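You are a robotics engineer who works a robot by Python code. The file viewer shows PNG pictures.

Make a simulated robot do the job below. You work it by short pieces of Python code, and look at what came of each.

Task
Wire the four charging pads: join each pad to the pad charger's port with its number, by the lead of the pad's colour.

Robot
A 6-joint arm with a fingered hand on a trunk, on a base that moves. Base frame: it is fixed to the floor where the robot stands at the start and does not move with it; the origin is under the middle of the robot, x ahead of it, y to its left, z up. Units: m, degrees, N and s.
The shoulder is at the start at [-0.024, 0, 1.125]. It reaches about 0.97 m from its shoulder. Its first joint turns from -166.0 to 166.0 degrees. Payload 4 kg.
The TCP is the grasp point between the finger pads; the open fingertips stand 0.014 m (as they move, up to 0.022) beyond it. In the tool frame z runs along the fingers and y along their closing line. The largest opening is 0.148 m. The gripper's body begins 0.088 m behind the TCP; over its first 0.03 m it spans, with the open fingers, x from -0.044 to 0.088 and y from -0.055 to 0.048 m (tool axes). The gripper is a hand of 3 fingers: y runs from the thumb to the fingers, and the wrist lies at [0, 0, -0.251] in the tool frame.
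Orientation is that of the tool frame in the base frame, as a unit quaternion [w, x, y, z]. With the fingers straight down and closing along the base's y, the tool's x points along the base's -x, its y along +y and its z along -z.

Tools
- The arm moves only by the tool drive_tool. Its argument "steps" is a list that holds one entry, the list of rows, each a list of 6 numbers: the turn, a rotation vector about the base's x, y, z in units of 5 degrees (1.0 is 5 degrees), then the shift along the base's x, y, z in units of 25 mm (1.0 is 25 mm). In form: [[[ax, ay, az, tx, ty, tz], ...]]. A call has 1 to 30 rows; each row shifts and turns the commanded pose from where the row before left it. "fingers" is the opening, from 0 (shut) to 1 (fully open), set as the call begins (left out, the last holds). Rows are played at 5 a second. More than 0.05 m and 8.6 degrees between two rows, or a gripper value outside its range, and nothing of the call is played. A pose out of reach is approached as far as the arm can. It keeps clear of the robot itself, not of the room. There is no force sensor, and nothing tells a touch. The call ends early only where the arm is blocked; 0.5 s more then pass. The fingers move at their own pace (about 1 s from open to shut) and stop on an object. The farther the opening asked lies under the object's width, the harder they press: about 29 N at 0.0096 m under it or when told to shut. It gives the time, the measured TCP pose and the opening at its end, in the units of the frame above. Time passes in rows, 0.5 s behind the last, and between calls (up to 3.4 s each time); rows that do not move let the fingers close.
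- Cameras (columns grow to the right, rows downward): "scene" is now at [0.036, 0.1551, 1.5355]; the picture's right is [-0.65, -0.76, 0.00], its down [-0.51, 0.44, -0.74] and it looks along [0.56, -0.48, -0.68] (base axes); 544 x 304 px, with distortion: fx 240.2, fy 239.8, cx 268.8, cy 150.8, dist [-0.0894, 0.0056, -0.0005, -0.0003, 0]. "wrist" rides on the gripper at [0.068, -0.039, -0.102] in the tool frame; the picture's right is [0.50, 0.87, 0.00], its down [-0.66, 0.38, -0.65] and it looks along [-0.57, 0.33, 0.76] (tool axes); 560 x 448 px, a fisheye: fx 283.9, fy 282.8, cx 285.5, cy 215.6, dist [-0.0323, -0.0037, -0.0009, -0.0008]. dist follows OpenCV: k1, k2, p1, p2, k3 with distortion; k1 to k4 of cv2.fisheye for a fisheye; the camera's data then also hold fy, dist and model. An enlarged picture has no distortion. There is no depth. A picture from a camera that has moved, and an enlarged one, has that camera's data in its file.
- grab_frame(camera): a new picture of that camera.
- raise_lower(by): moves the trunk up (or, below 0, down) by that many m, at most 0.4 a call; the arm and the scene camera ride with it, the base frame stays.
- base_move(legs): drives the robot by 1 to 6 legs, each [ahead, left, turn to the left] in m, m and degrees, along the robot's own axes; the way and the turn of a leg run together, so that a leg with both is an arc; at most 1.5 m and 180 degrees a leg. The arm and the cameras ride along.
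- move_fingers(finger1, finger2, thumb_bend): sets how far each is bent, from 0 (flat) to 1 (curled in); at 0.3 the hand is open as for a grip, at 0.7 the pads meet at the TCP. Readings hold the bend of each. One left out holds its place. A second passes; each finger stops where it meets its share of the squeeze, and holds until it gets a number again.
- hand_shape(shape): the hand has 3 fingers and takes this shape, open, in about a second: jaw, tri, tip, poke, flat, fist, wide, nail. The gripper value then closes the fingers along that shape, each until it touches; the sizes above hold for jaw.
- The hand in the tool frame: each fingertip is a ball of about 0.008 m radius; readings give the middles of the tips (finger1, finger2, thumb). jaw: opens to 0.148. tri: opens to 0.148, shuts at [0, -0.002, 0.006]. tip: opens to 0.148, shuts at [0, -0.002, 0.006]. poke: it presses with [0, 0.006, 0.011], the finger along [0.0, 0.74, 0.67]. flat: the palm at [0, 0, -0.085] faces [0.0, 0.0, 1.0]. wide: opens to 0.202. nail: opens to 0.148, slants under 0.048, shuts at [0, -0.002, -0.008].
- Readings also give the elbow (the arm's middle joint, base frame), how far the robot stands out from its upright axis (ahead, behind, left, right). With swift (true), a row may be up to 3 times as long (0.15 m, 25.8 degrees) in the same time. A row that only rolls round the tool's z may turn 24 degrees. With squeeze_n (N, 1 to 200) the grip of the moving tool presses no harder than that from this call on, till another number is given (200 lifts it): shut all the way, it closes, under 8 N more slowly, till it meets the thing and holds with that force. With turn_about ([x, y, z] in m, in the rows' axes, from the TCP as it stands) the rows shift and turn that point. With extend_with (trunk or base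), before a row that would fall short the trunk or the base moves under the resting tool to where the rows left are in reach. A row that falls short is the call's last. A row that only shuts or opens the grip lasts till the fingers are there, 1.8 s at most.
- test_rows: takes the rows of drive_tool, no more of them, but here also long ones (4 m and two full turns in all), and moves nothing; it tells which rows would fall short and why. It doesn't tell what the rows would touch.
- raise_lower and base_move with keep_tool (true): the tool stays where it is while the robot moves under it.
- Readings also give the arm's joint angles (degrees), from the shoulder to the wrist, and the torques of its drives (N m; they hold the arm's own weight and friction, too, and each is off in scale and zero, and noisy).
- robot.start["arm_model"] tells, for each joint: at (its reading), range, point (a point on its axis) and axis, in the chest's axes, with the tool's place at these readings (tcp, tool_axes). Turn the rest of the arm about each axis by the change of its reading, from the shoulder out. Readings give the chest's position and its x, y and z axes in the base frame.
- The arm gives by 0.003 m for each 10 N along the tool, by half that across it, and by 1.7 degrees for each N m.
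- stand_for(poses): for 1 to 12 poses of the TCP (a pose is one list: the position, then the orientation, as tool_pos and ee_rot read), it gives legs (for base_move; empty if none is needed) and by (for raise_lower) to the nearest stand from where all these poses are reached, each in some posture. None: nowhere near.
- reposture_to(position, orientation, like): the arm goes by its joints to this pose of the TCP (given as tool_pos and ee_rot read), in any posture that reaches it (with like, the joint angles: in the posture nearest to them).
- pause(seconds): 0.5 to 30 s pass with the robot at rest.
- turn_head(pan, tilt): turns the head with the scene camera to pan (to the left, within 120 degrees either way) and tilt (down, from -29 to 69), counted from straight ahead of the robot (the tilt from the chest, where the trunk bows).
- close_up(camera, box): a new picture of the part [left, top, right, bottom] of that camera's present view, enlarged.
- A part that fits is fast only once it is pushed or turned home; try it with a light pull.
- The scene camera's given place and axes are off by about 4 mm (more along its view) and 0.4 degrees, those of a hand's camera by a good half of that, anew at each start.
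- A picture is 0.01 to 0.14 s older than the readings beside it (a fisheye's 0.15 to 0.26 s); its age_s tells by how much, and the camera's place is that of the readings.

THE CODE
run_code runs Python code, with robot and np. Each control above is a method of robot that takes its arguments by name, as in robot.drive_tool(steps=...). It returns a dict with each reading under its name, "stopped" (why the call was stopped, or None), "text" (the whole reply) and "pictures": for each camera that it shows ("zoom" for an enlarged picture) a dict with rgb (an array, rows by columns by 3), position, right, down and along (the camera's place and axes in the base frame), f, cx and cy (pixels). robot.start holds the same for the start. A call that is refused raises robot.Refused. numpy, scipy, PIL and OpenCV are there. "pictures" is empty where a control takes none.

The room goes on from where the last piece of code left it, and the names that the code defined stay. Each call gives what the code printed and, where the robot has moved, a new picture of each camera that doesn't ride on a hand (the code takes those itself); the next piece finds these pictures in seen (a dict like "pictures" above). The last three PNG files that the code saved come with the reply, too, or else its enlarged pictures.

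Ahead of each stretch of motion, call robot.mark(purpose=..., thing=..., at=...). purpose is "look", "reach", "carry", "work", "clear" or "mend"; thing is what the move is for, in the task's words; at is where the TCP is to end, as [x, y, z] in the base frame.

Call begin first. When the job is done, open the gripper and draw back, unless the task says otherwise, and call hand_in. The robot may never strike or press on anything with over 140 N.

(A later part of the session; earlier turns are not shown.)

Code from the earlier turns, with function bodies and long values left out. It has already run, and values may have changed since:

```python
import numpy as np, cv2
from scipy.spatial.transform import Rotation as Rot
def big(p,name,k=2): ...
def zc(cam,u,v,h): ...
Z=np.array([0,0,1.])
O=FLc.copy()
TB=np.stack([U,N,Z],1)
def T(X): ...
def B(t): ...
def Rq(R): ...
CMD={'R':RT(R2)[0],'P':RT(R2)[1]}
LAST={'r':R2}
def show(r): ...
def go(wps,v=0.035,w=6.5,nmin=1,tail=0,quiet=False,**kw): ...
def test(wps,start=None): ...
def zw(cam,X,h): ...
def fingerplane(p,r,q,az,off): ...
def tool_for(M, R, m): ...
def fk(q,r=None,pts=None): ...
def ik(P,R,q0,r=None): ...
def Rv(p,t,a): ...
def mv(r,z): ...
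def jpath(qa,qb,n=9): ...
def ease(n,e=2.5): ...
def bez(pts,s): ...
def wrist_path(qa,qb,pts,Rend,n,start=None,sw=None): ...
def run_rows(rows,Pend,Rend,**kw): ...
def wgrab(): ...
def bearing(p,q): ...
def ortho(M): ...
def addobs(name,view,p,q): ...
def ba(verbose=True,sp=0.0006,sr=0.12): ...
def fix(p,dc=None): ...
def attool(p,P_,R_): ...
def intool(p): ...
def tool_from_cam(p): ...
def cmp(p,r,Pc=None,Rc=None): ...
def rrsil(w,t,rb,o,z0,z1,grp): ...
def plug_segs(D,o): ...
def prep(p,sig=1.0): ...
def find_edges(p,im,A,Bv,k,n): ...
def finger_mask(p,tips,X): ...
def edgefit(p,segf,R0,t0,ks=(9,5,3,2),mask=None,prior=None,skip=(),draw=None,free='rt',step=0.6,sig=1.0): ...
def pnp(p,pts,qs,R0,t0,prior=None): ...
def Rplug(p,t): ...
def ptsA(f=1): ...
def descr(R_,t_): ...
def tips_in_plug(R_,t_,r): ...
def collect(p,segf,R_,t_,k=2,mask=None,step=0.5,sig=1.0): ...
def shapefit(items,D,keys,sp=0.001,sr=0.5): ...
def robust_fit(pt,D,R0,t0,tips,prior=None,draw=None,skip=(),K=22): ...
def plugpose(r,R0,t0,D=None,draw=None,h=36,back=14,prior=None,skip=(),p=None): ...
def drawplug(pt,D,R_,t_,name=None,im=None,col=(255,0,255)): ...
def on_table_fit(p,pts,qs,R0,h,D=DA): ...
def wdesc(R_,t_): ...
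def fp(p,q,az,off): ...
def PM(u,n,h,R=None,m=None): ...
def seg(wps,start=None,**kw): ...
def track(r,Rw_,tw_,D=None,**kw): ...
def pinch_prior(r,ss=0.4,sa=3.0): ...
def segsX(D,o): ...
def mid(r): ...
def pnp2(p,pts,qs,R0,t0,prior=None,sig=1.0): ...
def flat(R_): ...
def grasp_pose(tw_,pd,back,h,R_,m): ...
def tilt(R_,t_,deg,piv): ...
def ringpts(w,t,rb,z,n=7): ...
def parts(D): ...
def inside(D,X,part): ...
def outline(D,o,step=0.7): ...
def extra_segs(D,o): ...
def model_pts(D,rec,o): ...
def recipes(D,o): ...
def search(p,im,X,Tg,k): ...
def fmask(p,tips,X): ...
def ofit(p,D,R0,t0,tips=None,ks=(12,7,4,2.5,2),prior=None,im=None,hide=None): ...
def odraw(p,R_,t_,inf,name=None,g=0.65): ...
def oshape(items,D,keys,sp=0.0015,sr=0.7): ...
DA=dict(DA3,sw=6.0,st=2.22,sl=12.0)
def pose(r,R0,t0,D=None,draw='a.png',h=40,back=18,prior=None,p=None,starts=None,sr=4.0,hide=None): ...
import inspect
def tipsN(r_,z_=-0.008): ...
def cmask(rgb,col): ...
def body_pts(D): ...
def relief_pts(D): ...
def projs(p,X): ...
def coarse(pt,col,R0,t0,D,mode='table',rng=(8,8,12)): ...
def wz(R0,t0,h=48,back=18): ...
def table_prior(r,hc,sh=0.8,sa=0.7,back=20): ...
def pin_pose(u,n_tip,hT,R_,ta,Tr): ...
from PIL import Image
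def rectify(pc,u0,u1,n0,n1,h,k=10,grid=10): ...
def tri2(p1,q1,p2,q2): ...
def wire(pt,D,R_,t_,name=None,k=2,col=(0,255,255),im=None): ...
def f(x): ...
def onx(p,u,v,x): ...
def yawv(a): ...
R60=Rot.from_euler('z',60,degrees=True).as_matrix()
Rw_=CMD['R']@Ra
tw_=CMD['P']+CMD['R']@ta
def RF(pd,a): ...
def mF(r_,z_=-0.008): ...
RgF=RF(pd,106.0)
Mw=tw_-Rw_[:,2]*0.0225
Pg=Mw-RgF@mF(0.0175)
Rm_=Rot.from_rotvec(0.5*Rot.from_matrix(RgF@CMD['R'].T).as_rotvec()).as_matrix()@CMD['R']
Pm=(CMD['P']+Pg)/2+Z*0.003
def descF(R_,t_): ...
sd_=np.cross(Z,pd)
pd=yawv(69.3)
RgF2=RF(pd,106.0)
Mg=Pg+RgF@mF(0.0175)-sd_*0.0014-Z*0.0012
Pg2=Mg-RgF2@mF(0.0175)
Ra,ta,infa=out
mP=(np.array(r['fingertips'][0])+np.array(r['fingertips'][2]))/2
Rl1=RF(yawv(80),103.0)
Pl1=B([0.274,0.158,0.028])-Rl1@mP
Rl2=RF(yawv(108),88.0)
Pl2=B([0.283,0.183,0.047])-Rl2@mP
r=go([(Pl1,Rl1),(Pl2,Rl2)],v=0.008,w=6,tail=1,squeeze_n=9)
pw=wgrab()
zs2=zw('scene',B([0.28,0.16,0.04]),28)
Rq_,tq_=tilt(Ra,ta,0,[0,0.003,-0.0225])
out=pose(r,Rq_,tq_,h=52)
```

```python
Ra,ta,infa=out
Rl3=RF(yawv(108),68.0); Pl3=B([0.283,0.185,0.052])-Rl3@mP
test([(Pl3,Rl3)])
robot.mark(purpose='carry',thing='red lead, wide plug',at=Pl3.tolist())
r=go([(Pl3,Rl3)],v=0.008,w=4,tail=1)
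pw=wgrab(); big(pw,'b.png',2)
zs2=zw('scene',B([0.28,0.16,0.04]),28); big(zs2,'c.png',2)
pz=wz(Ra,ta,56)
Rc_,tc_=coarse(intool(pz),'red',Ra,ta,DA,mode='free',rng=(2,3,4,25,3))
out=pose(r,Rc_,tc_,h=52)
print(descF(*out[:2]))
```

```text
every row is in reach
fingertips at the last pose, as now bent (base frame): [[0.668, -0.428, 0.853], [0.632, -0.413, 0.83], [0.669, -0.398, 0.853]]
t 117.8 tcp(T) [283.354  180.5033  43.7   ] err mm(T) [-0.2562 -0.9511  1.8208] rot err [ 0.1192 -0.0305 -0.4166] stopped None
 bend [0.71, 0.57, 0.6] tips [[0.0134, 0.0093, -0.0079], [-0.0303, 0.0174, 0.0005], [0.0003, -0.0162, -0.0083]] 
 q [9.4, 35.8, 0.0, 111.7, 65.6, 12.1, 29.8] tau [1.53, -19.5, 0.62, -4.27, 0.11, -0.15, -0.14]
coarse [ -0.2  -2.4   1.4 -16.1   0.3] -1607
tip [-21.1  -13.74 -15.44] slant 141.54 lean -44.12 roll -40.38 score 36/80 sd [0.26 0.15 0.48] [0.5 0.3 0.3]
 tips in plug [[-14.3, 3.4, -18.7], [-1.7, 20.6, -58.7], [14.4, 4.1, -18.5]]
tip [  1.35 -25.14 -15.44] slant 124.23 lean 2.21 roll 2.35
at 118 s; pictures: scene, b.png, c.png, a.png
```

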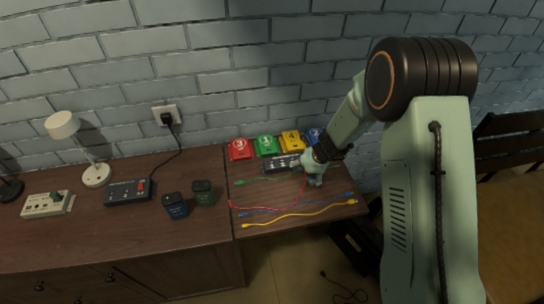

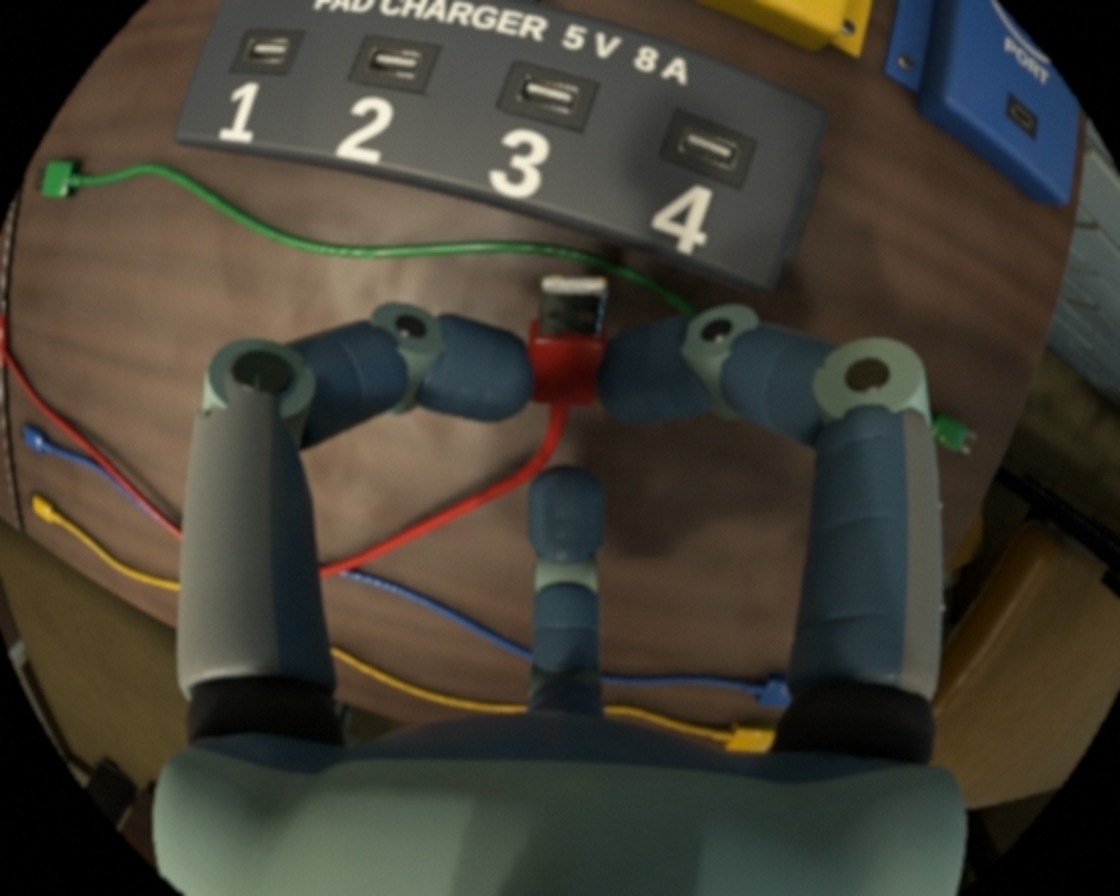

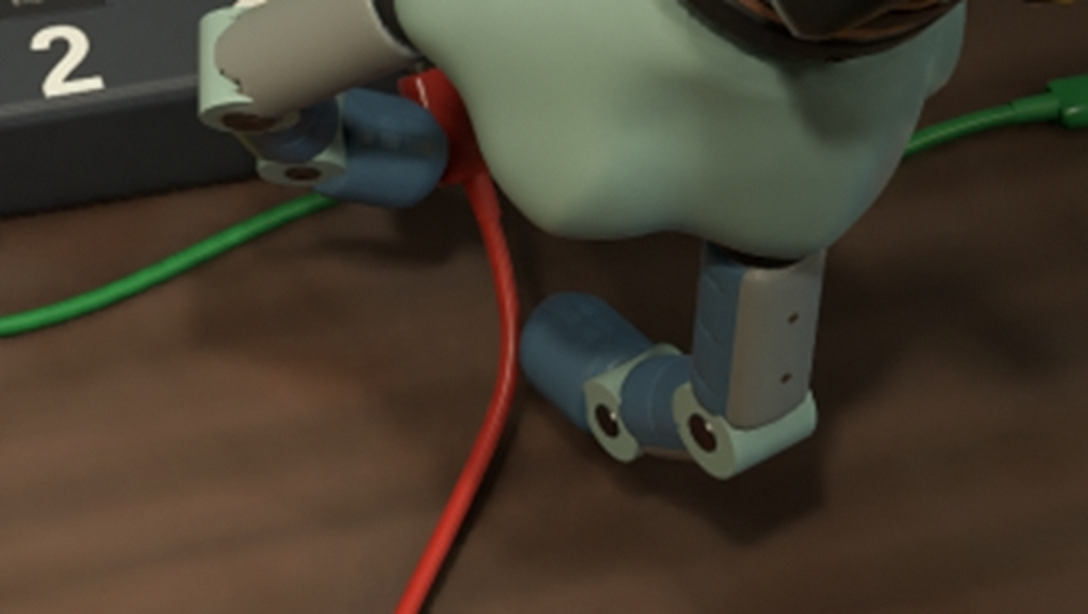

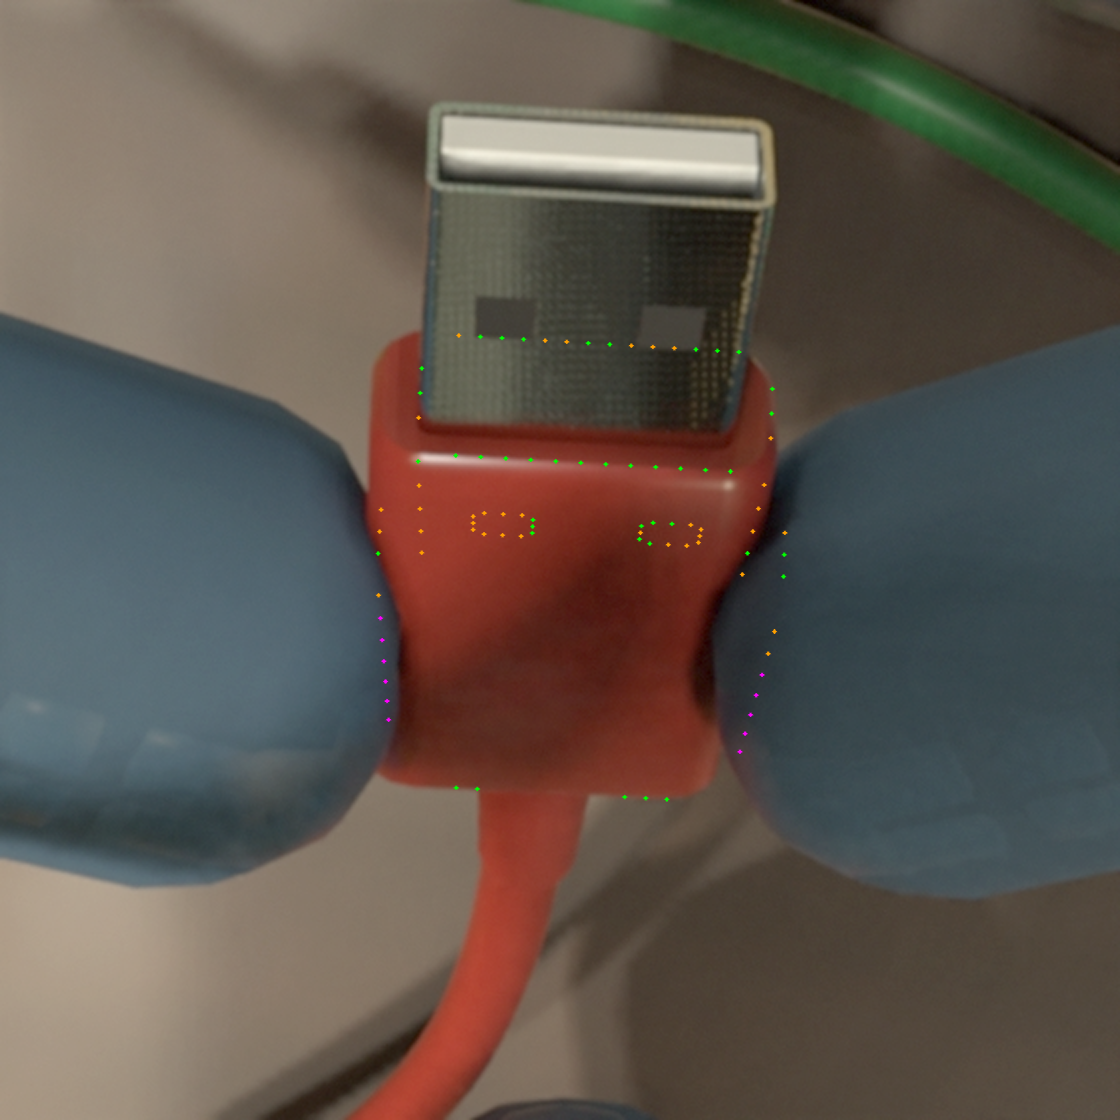

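```python
out=pose(r,Ra,ta,h=52)
print(descF(*out[:2])); print(wdesc(CMD['R']@out[0],CMD['P']+CMD['R']@out[1]))
print(robot.test_rows(steps=[[[0,0,0,0,0,0]]])['text'])
```

```text
tip [-26.02 -16.74  -8.63] slant 116.14 lean -52.56 roll -22.74 score 63/95 sd [0.15 0.09 0.34] [0.5 0.4 0.2]
 tips in plug [[-15.0, 5.8, -22.2], [-3.4, 8.9, -65.8], [13.7, 5.7, -22.9]]
tip [  1.49 -30.9   -8.63] slant 105.59 lean 4.34 roll -0.24
tip [277.17 206.09  61.46] axis [-0.172  0.775  0.608] (yaw 102.5) top [ 0.192 -0.579  0.792]
every row is in reach
fingertips at the last pose, as now bent (base frame): [[0.668, -0.428, 0.853], [0.632, -0.413, 0.83], [0.668, -0.399, 0.853]]
at 118 s; pictures: scene, a.png
```

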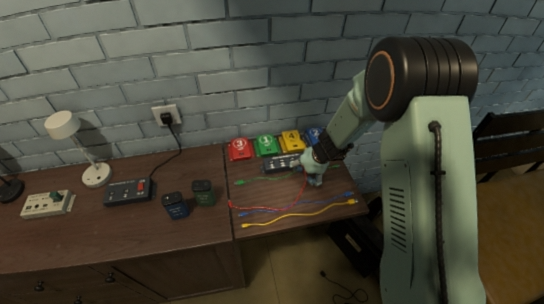

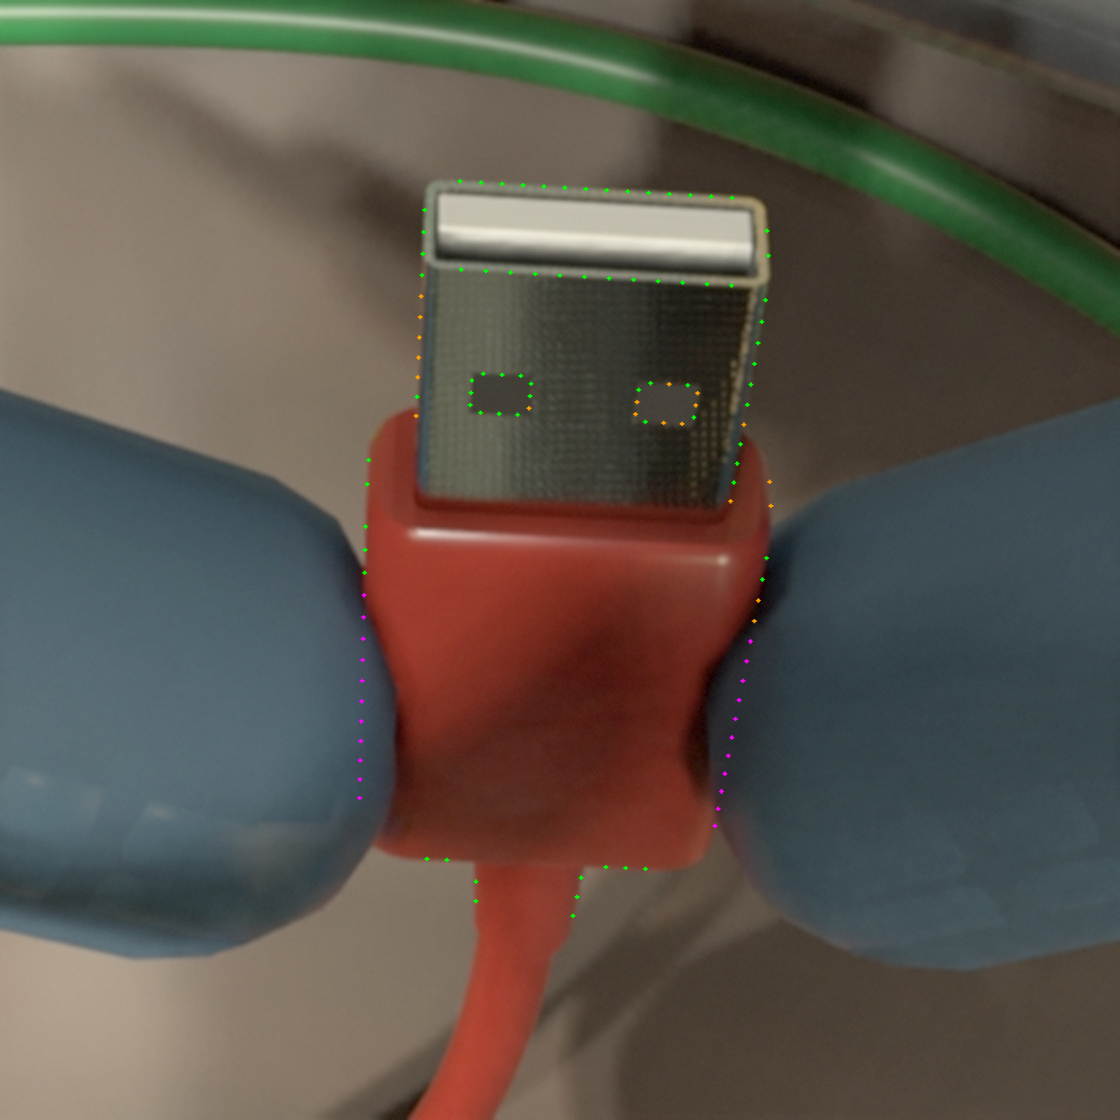

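```python
Ra,ta,infa=out
def Rpl(yaw,th):
    d=yawv(yaw); c,s=np.cos(np.radians(th)),np.sin(np.radians(th))
    return Rplug(d*c-Z*s,d*s+Z*c)
mP=(np.array(r['fingertips'][0])+np.array(r['fingertips'][2]))/2
corner=B([0.3225,0.2175,0.0])
yw=135; dW=yawv(yw)
Rw0=Rpl(yw,15.0)@Ra.T
edge=ta+Ra[:,1]*0.00222
Pw0=corner-dW*0.006+Z*0.021-Rw0@edge
print(T(Pw0),T(Pw0+Rw0@mP),Rw0[:,2]@TB)
Rv1=Rpl(122,-8.0)@Ra.T; Pv1=B([0.330,0.180,0.042])-Rv1@mP
test([(Pv1,Rv1),(Pw0,Rw0)])
robot.mark(purpose='carry',thing='red lead, wide plug',at=Pw0.tolist())
r=go([(Pv1,Rv1),(Pw0,Rw0)],v=0.010,w=6.5,tail=2)
pw=wgrab(); big(pw,'b.png',2)
zs2=zw('scene',B([0.33,0.2,0.03]),28); big(zs2,'c.png',2)
out=pose(r,Ra,ta,h=60)
print(descF(*out[:2])); print(wdesc(CMD['R']@out[0],CMD['P']+CMD['R']@out[1]))
```

```text
[0.3497 0.1916 0.0272] [0.3419 0.1989 0.0302] [ 0.3764 -0.3421 -0.861 ]
every row is in reach
fingertips at the last pose, as now bent (base frame): [[0.671, -0.486, 0.831], [0.629, -0.495, 0.845], [0.656, -0.462, 0.831]]
t 120.6 tcp(T) [349.8001 191.3022  28.6   ] err mm(T) [ 0.0557 -0.2859  1.4444] rot err [ 0.1082  0.2509 -0.0288] stopped None
 bend [0.71, 0.57, 0.6] tips [[0.0126, 0.0073, -0.0079], [-0.0303, 0.0174, 0.0005], [0.0003, -0.0162, -0.0083]] 
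 q [1.7, 58.7, 0.0, 64.6, -23.8, 71.5, 80.7] tau [1.64, -25.09, -0.01, -5.13, -0.37, 0.15, -0.09]
tip [-25.88 -16.64 -10.54] slant 123.97 lean -49.28 roll -29.67 score 28/86 sd [0.3  0.22 0.67] [0.7 0.6 0.4]
 tips in plug [[-13.1, 6.3, -21.7], [-4.1, 13.8, -65.0], [13.4, 6.0, -22.9]]
tip [  1.47 -30.73 -10.54] slant 111.47 lean 5.14 roll -0.60
tip [326.53 213.4   20.58] axis [-0.688  0.708 -0.159] (yaw 134.2) top [-0.102  0.122  0.987]
at 121 s; pictures: scene, b.png, c.png, a.png
```

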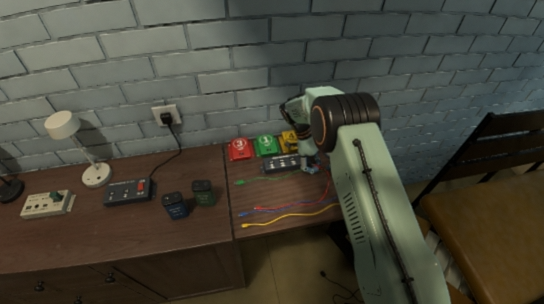

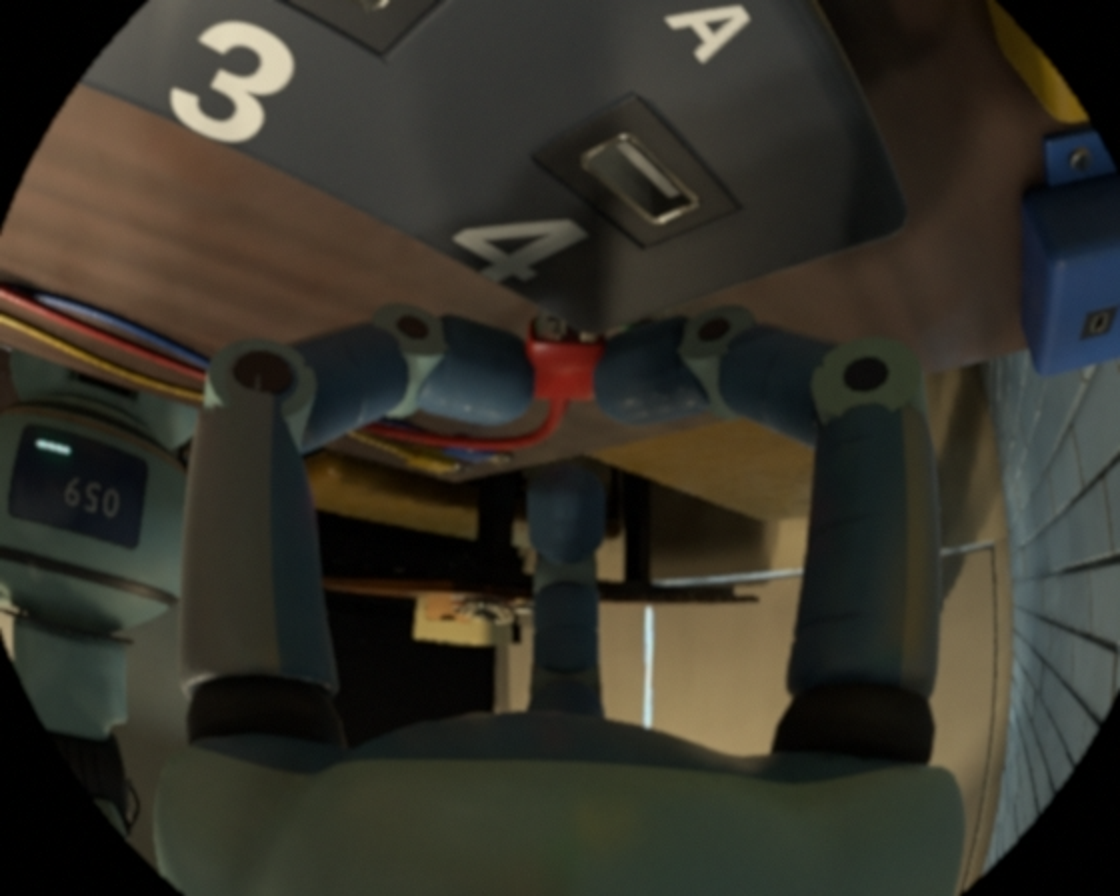

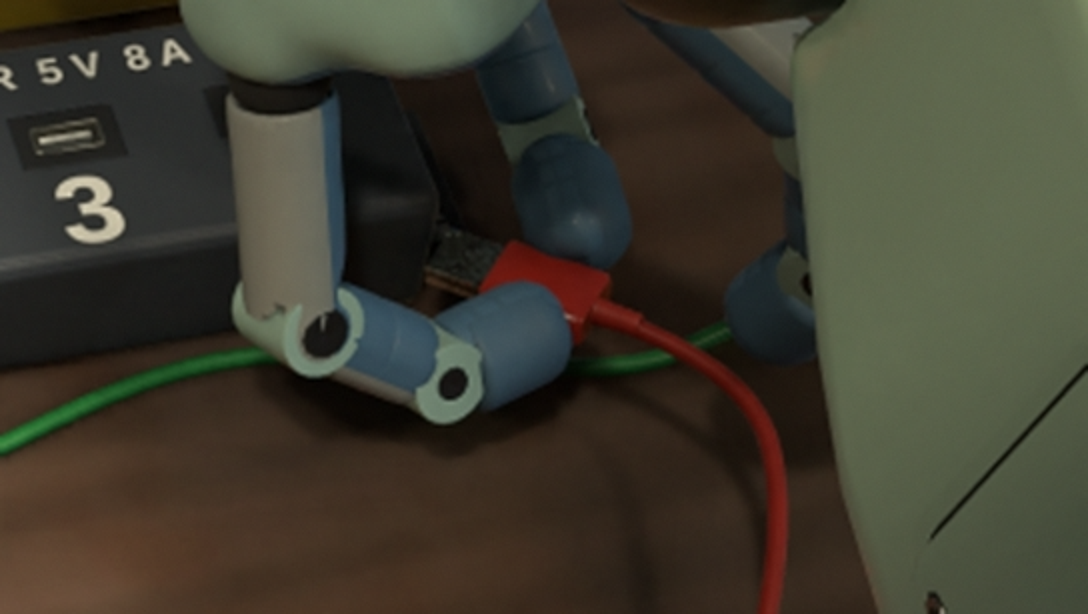

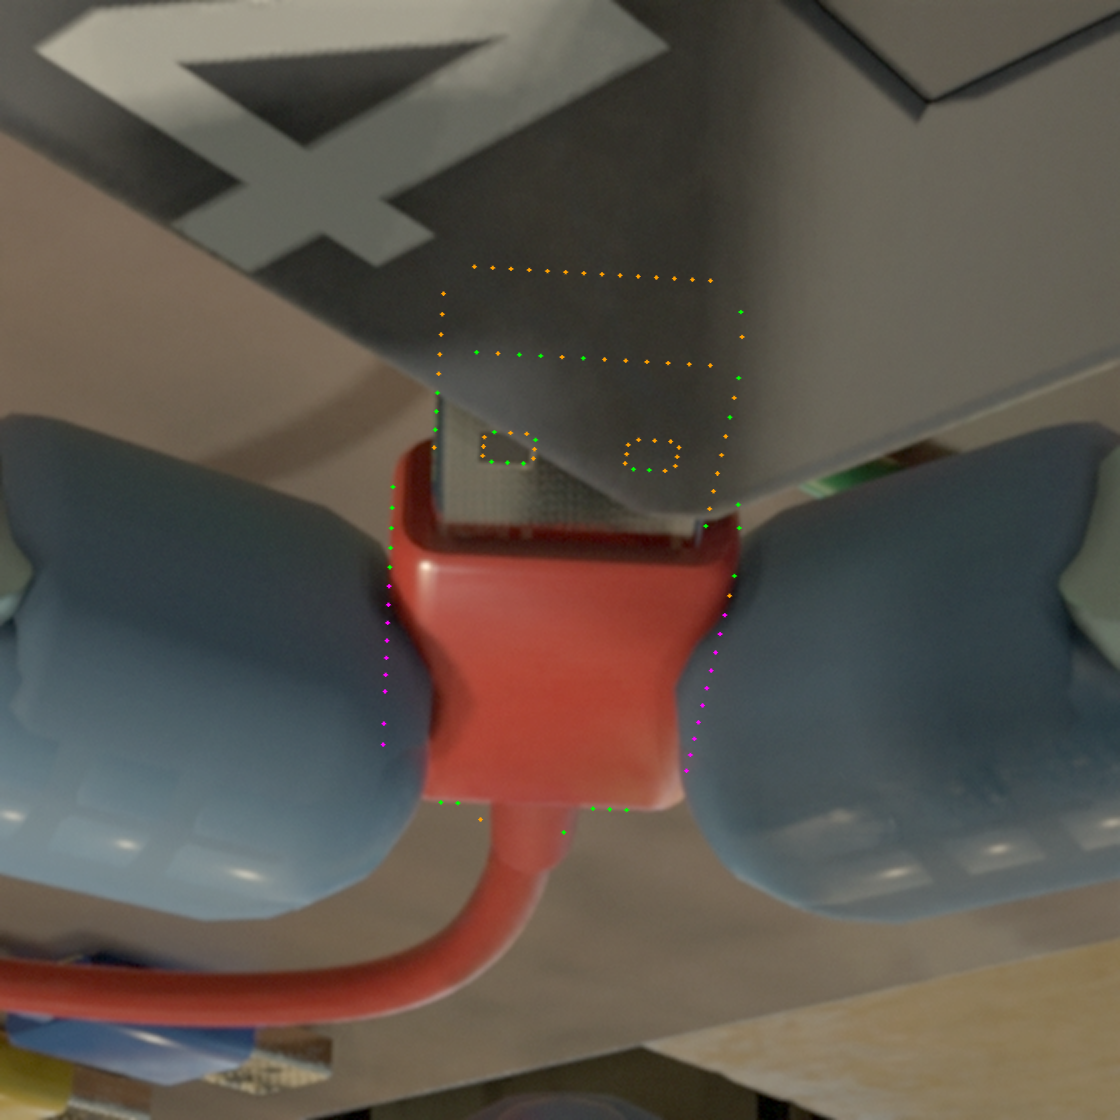

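```python
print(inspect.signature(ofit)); 
import dis
cons=[c for c in ofit.__code__.co_consts if hasattr(c,'co_name')]
print([ (i.opname,i.argval) for i in dis.get_instructions(ofit) if i.argval=='hide' or (isinstance(i.argval,tuple) and 'hide' in i.argval)])
ins=list(dis.get_instructions(ofit))
for k,i in enumerate(ins):
    if i.argval=='hide' or (isinstance(i.argval,tuple) and 'hide' in i.argval): print([(j.opname[:9],j.argval) for j in ins[max(0,k-3):k+14]]); print()
zb=zc('wrist',290,120,110)
Image.fromarray(rectify(attool(intool(zb),CMD['P'],CMD['R']),270,350,195,275,33.0,k=12)).save('b.png')
```

```text
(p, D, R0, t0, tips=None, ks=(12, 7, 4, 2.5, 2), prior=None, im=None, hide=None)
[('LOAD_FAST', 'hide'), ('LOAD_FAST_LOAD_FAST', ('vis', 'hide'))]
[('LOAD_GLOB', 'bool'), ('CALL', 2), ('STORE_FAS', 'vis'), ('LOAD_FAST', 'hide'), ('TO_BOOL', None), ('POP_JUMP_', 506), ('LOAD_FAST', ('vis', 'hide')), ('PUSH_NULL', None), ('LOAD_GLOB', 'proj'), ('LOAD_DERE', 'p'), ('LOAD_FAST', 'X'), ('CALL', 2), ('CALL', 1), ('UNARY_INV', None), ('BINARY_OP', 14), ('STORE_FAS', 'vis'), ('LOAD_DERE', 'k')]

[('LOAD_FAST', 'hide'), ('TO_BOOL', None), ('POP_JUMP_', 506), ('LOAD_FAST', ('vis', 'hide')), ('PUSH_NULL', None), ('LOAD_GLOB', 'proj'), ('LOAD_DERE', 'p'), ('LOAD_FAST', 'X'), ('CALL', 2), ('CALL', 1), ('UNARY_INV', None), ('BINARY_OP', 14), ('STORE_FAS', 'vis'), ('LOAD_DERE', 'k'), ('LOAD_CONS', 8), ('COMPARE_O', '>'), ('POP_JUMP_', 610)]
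at 121 s; pictures: b.png
```

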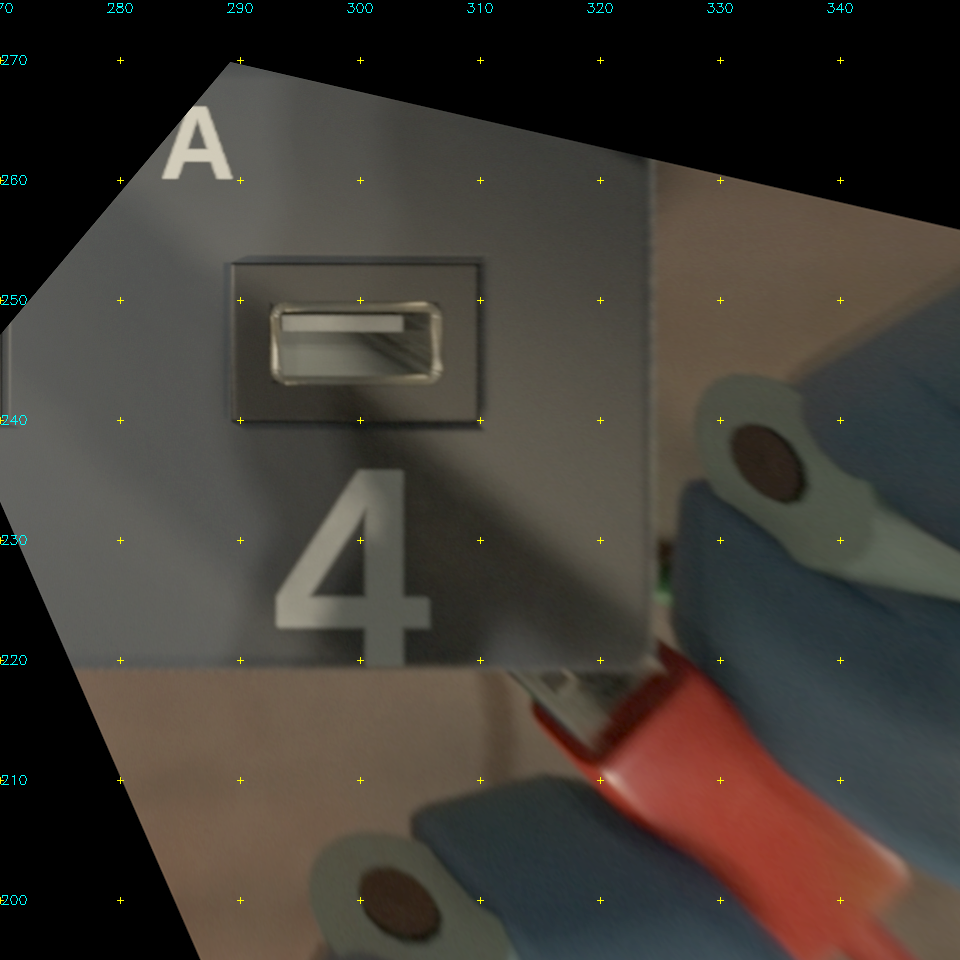

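```python
hide=lambda q: q[:,1]*2<np.minimum(135+0.575*q[:,0]*2,525)+12
out=pose(r,Ra,ta,h=60,hide=hide)
print(descF(*out[:2])); print(wdesc(CMD['R']@out[0],CMD['P']+CMD['R']@out[1]))
Rt0,tt0=tilt(Ra,ta,-10,[0,0.003,-0.0225])
out2=pose(r,Rt0,tt0,h=60,hide=hide,draw='b.png')
print(descF(*out2[:2])); print(wdesc(CMD['R']@out2[0],CMD['P']+CMD['R']@out2[1]))
```

```text
tip [-27.63 -17.49  -9.28] slant 117.07 lean -52.66 roll -23.19 score 16/25 sd [1.4  0.69 0.98] [1.9 3.4 0.5]
 tips in plug [[-13.0, 5.7, -24.0], [-3.4, 9.3, -67.6], [13.5, 5.8, -24.6]]
tip [  1.33 -32.68  -9.28] slant 106.07 lean 4.03 roll 0.08
tip [325.63 213.94  18.51] axis [-0.688  0.681 -0.251] (yaw 135.3) top [-0.181  0.174  0.968]
tip [-23.56 -14.9  -11.85] slant 133.35 lean -46.56 roll -35.44 score 32/60 sd [0.31 0.17 0.6 ] [0.7 0.4 0.4]
 tips in plug [[-13.0, 6.0, -19.2], [-3.5, 18.8, -61.1], [13.5, 6.4, -19.9]]
tip [  1.12 -27.86 -11.85] slant 118.24 lean 4.01 roll 1.14
tip [327.7  211.98  23.18] axis [-0.71   0.703 -0.041] (yaw 135.3) top [-0.035  0.024  0.999]
at 121 s; pictures: a.png, b.png
```

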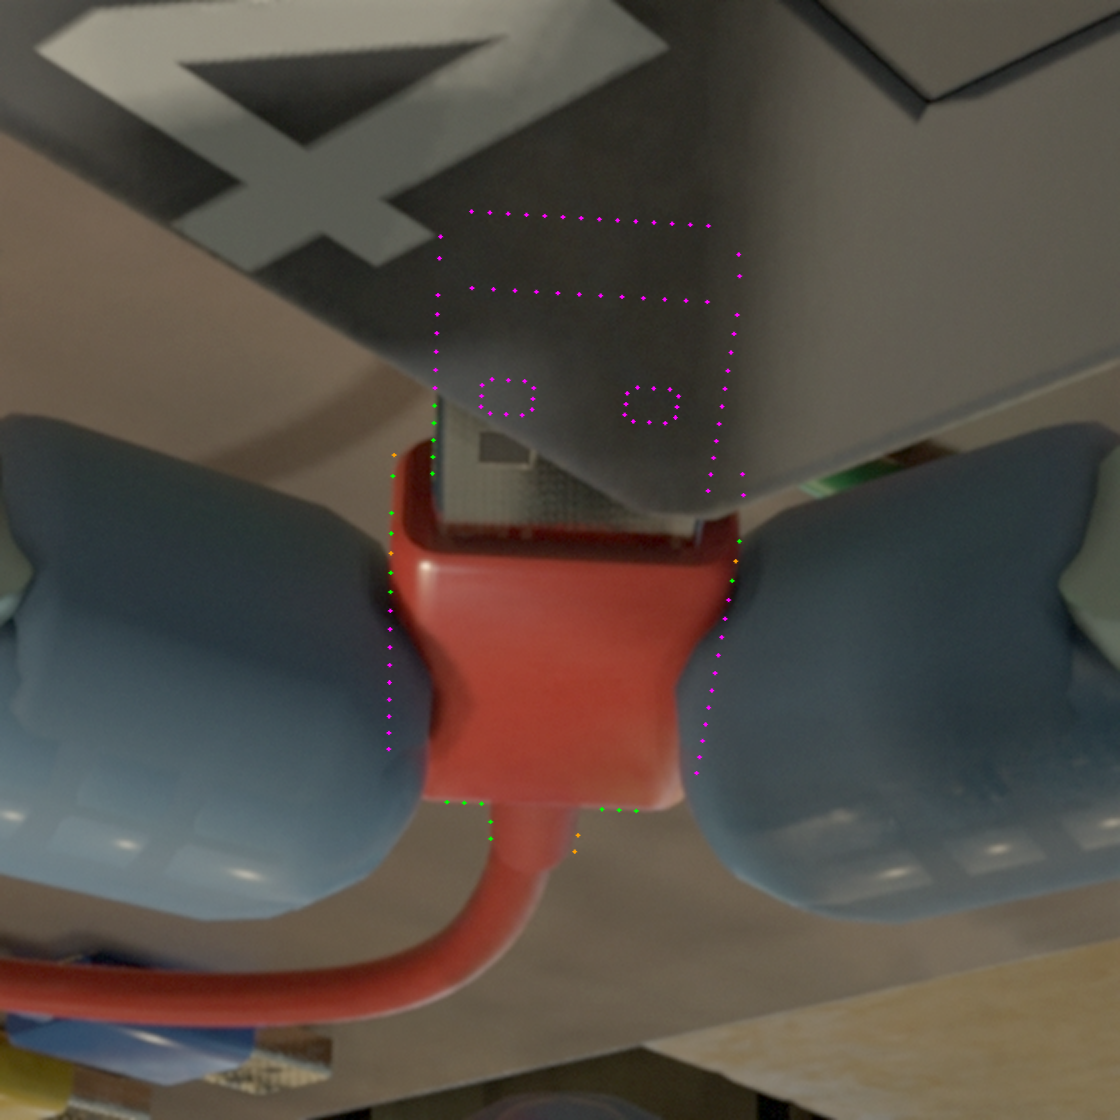

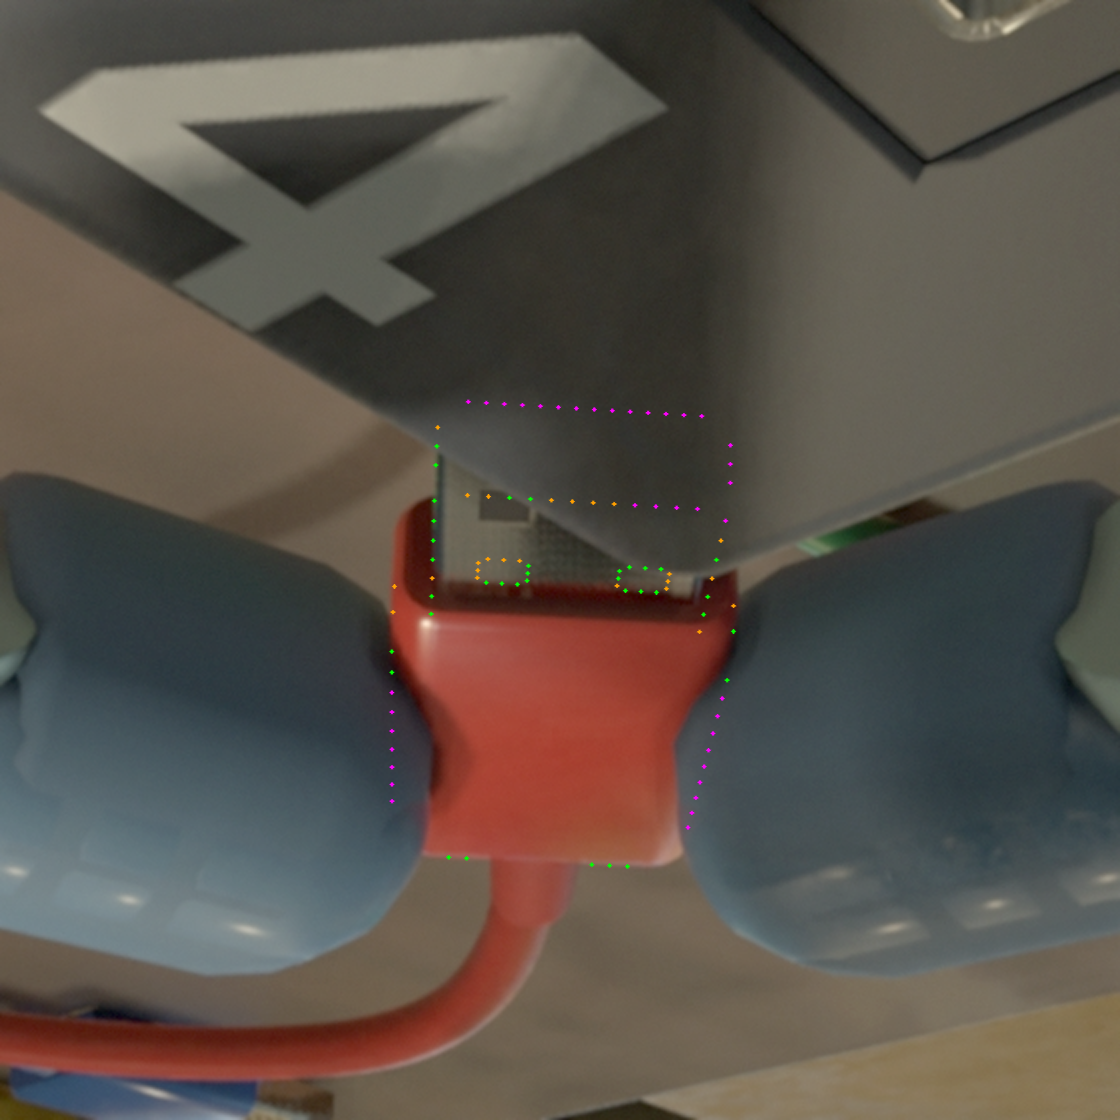

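```python
mP=(np.array(r['fingertips'][0])+np.array(r['fingertips'][2]))/2
RaW=Ra.copy(); rel0=105.6            # hinge axis as fitted with the whole plug in view
def Rhand(yaw,gam): return Rpl(yaw,gam-(rel0-90))@RaW.T
apex=B([0.3256,0.2183,0.021])
def wipe_pose(th,gam,bias,yaw=135,relstart=111.5,L0=22.3,k=4.2,tP=6.5,st=2.22,apex_=None):
    a_=apex if apex_ is None else apex_
    L=L0+k*np.radians(relstart-(90+gam-th))
    R_=Rhand(yaw,gam); M=a_+yawv(yaw)*bias/1000+Rpl(yaw,th)@np.array([0,tP-st,-L])/1000
    return M-R_@mP,R_
w=[wipe_pose(14.5,36,-1.0),wipe_pose(17,36,1.5),wipe_pose(28,34,1.8),wipe_pose(42,31,1.5),wipe_pose(56,28,1.0)]
for P_,R_ in w: print(np.round(T(P_+R_@mP)*1000,1))
robot.mark(purpose='work',thing='red lead, wide plug',at=w[-1][0].tolist())
r=go(w,v=0.0035,w=3,tail=1)
pw=wgrab(); big(pw,'b.png',2)
zs2=zw('scene',B([0.33,0.2,0.04]),20); big(zs2,'c.png',2)
Rw_=Rpl(135,56); tw_=apex-Rw_[:,1]*0.00222
Rq_=CMD['R'].T@Rw_; tq_=CMD['R'].T@(tw_-CMD['P'])
pz=wz(Rq_,tq_,56); wire(intool(pz),DA,Rq_,tq_,'a.png')
```

```text
[340.8 203.1  30.7]
[338.9 205.   31.7]
[337.5 206.4  35.8]
[335.5 208.4  40.7]
[332.6 211.3  44.9]
t 122.8 tcp(T) [341.5789 202.801   41.3   ] err mm(T) [ 0.4517 -1.9297 -0.0907] rot err [ 0.0218 -0.1207  0.0405] stopped None
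 bend [0.71, 0.57, 0.6] tips [[0.013, 0.0084, -0.0085], [-0.0299, 0.0184, -0.0001], [0.0003, -0.0162, -0.0083]] 
 q [1.5, 57.6, 0.0, 63.3, -22.1, 71.7, 79.6] tau [1.73, -25.38, 0.23, -5.61, -0.14, 0.16, -0.11]
at 123 s; pictures: scene, b.png, c.png, a.png
```

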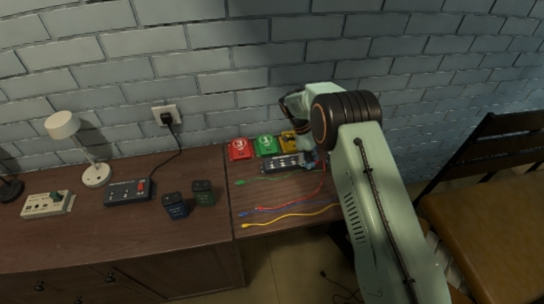

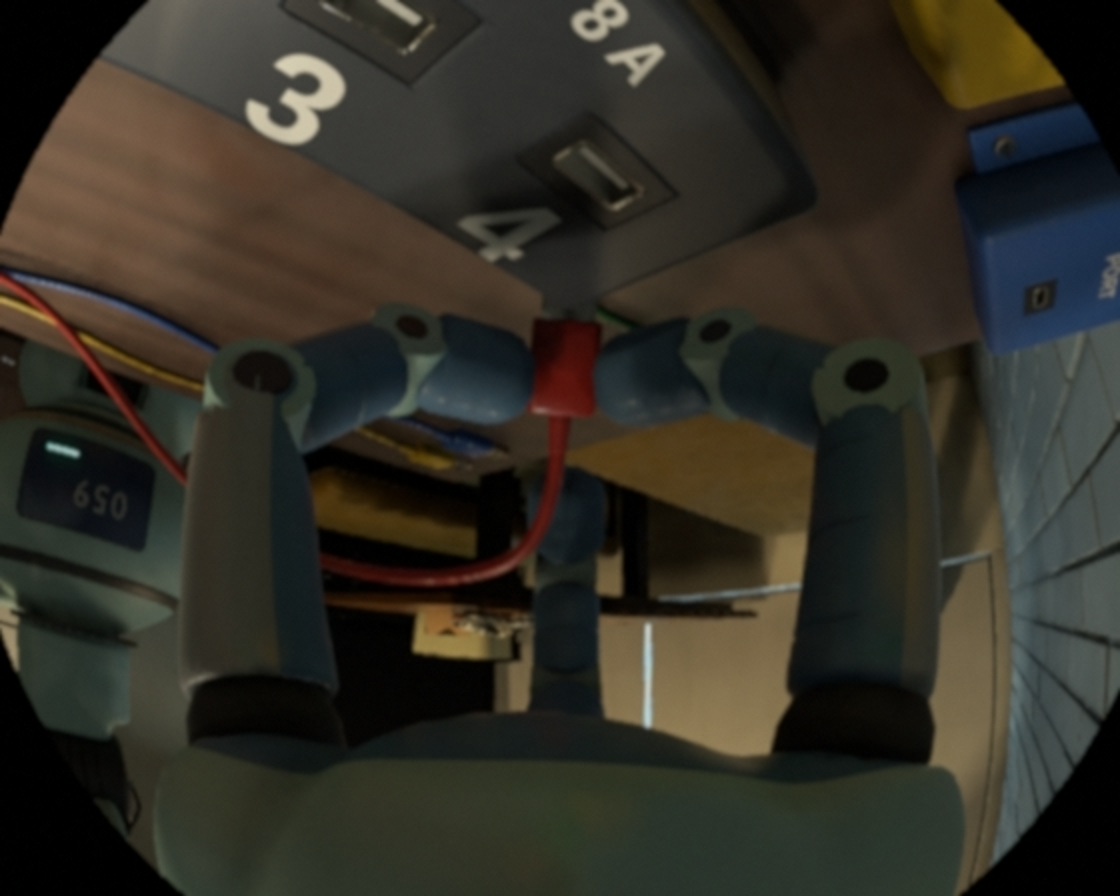

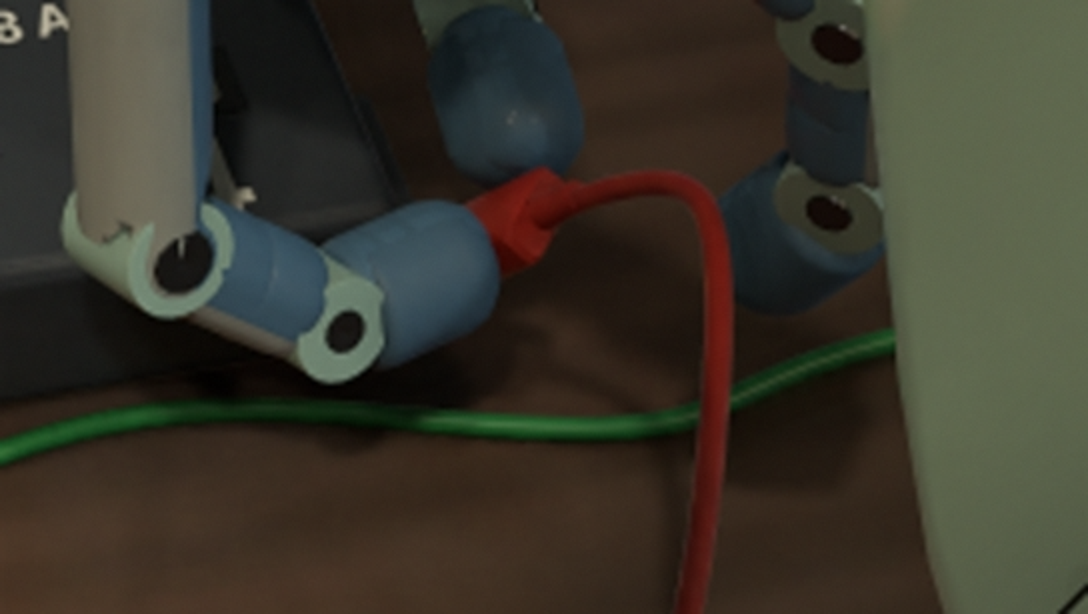

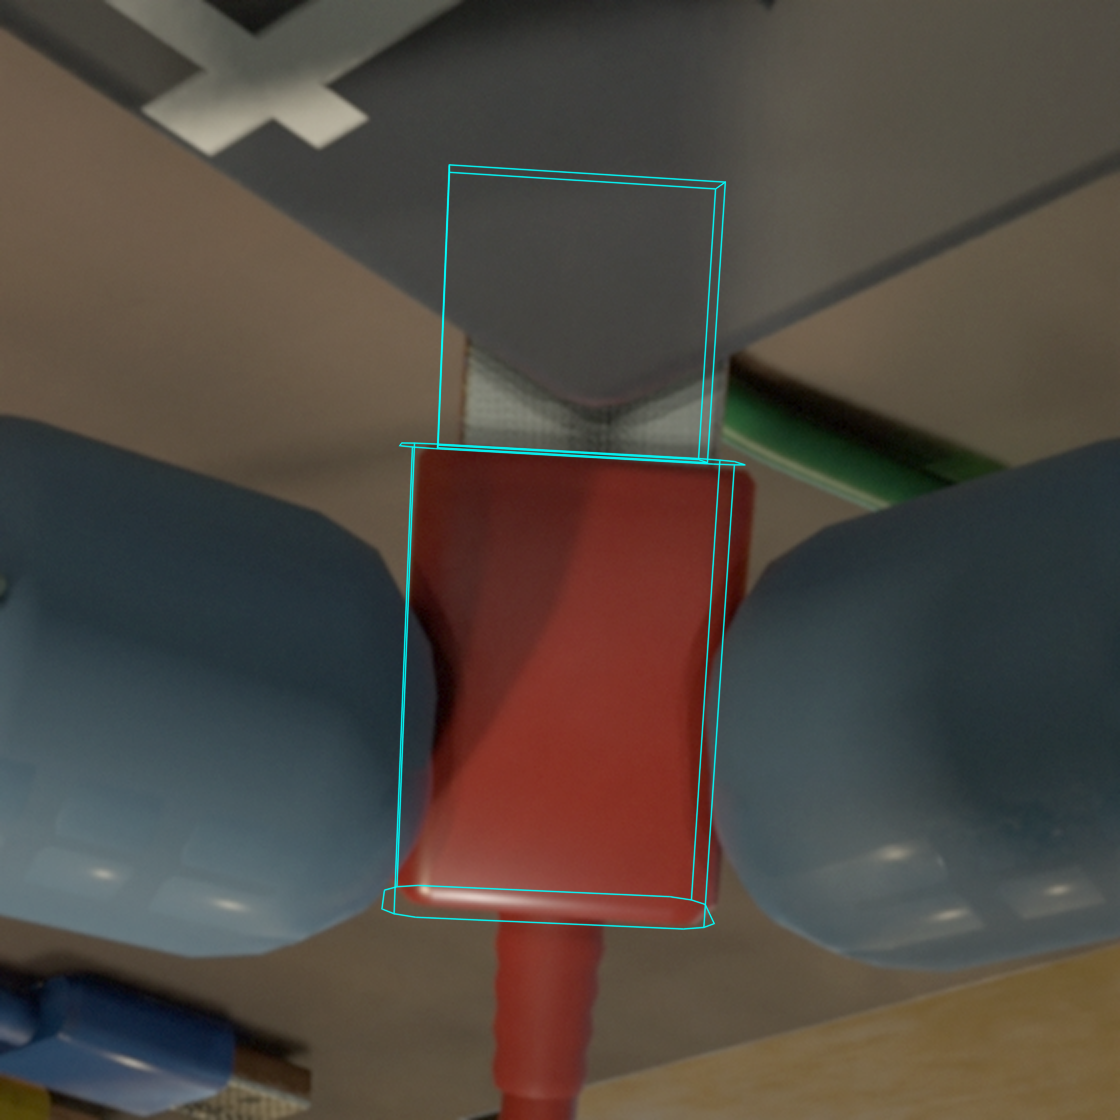

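```python
w=[wipe_pose(68,24,1.0),wipe_pose(79,19,1.0),wipe_pose(89,14,1.0)]
for P_,R_ in w: print(np.round(T(P_+R_@mP)*1000,1))
robot.mark(purpose='work',thing='red lead, wide plug',at=w[-1][0].tolist())
r=go(w,v=0.0035,w=3,tail=1)
pw=wgrab(); big(pw,'b.png',2)
zs2=zw('scene',B([0.33,0.2,0.04]),20); big(zs2,'c.png',2)
Rw_=Rpl(135,88); tw_=apex-Rw_[:,1]*0.00222
Rq_=CMD['R'].T@Rw_; tq_=CMD['R'].T@(tw_-CMD['P'])
pz=wz(Rq_,tq_,56); wire(intool(pz),DA,Rq_,tq_,'a.png')
```

```text
[329.3 214.6  47.7]
[325.7 218.2  49.6]
[322.2 221.7  50.4]
t 124.9 tcp(T) [330.1326 215.6143  44.8   ] err mm(T) [ 0.2338 -0.3449  0.3204] rot err [-0.0963 -0.1828  0.027 ] stopped None
 bend [0.73, 0.46, 0.61] tips [[0.0121, 0.0051, -0.0092], [-0.0445, 0.0263, 0.0046], [-0.0005, -0.0143, -0.0089]] 
 q [4.3, 51.1, 0.0, 72.8, -13.1, 57.4, 74.1] tau [1.96, -24.05, 0.2, -5.74, -0.09, -0.03, -0.11]
at 125 s; pictures: scene, b.png, c.png, a.png
```

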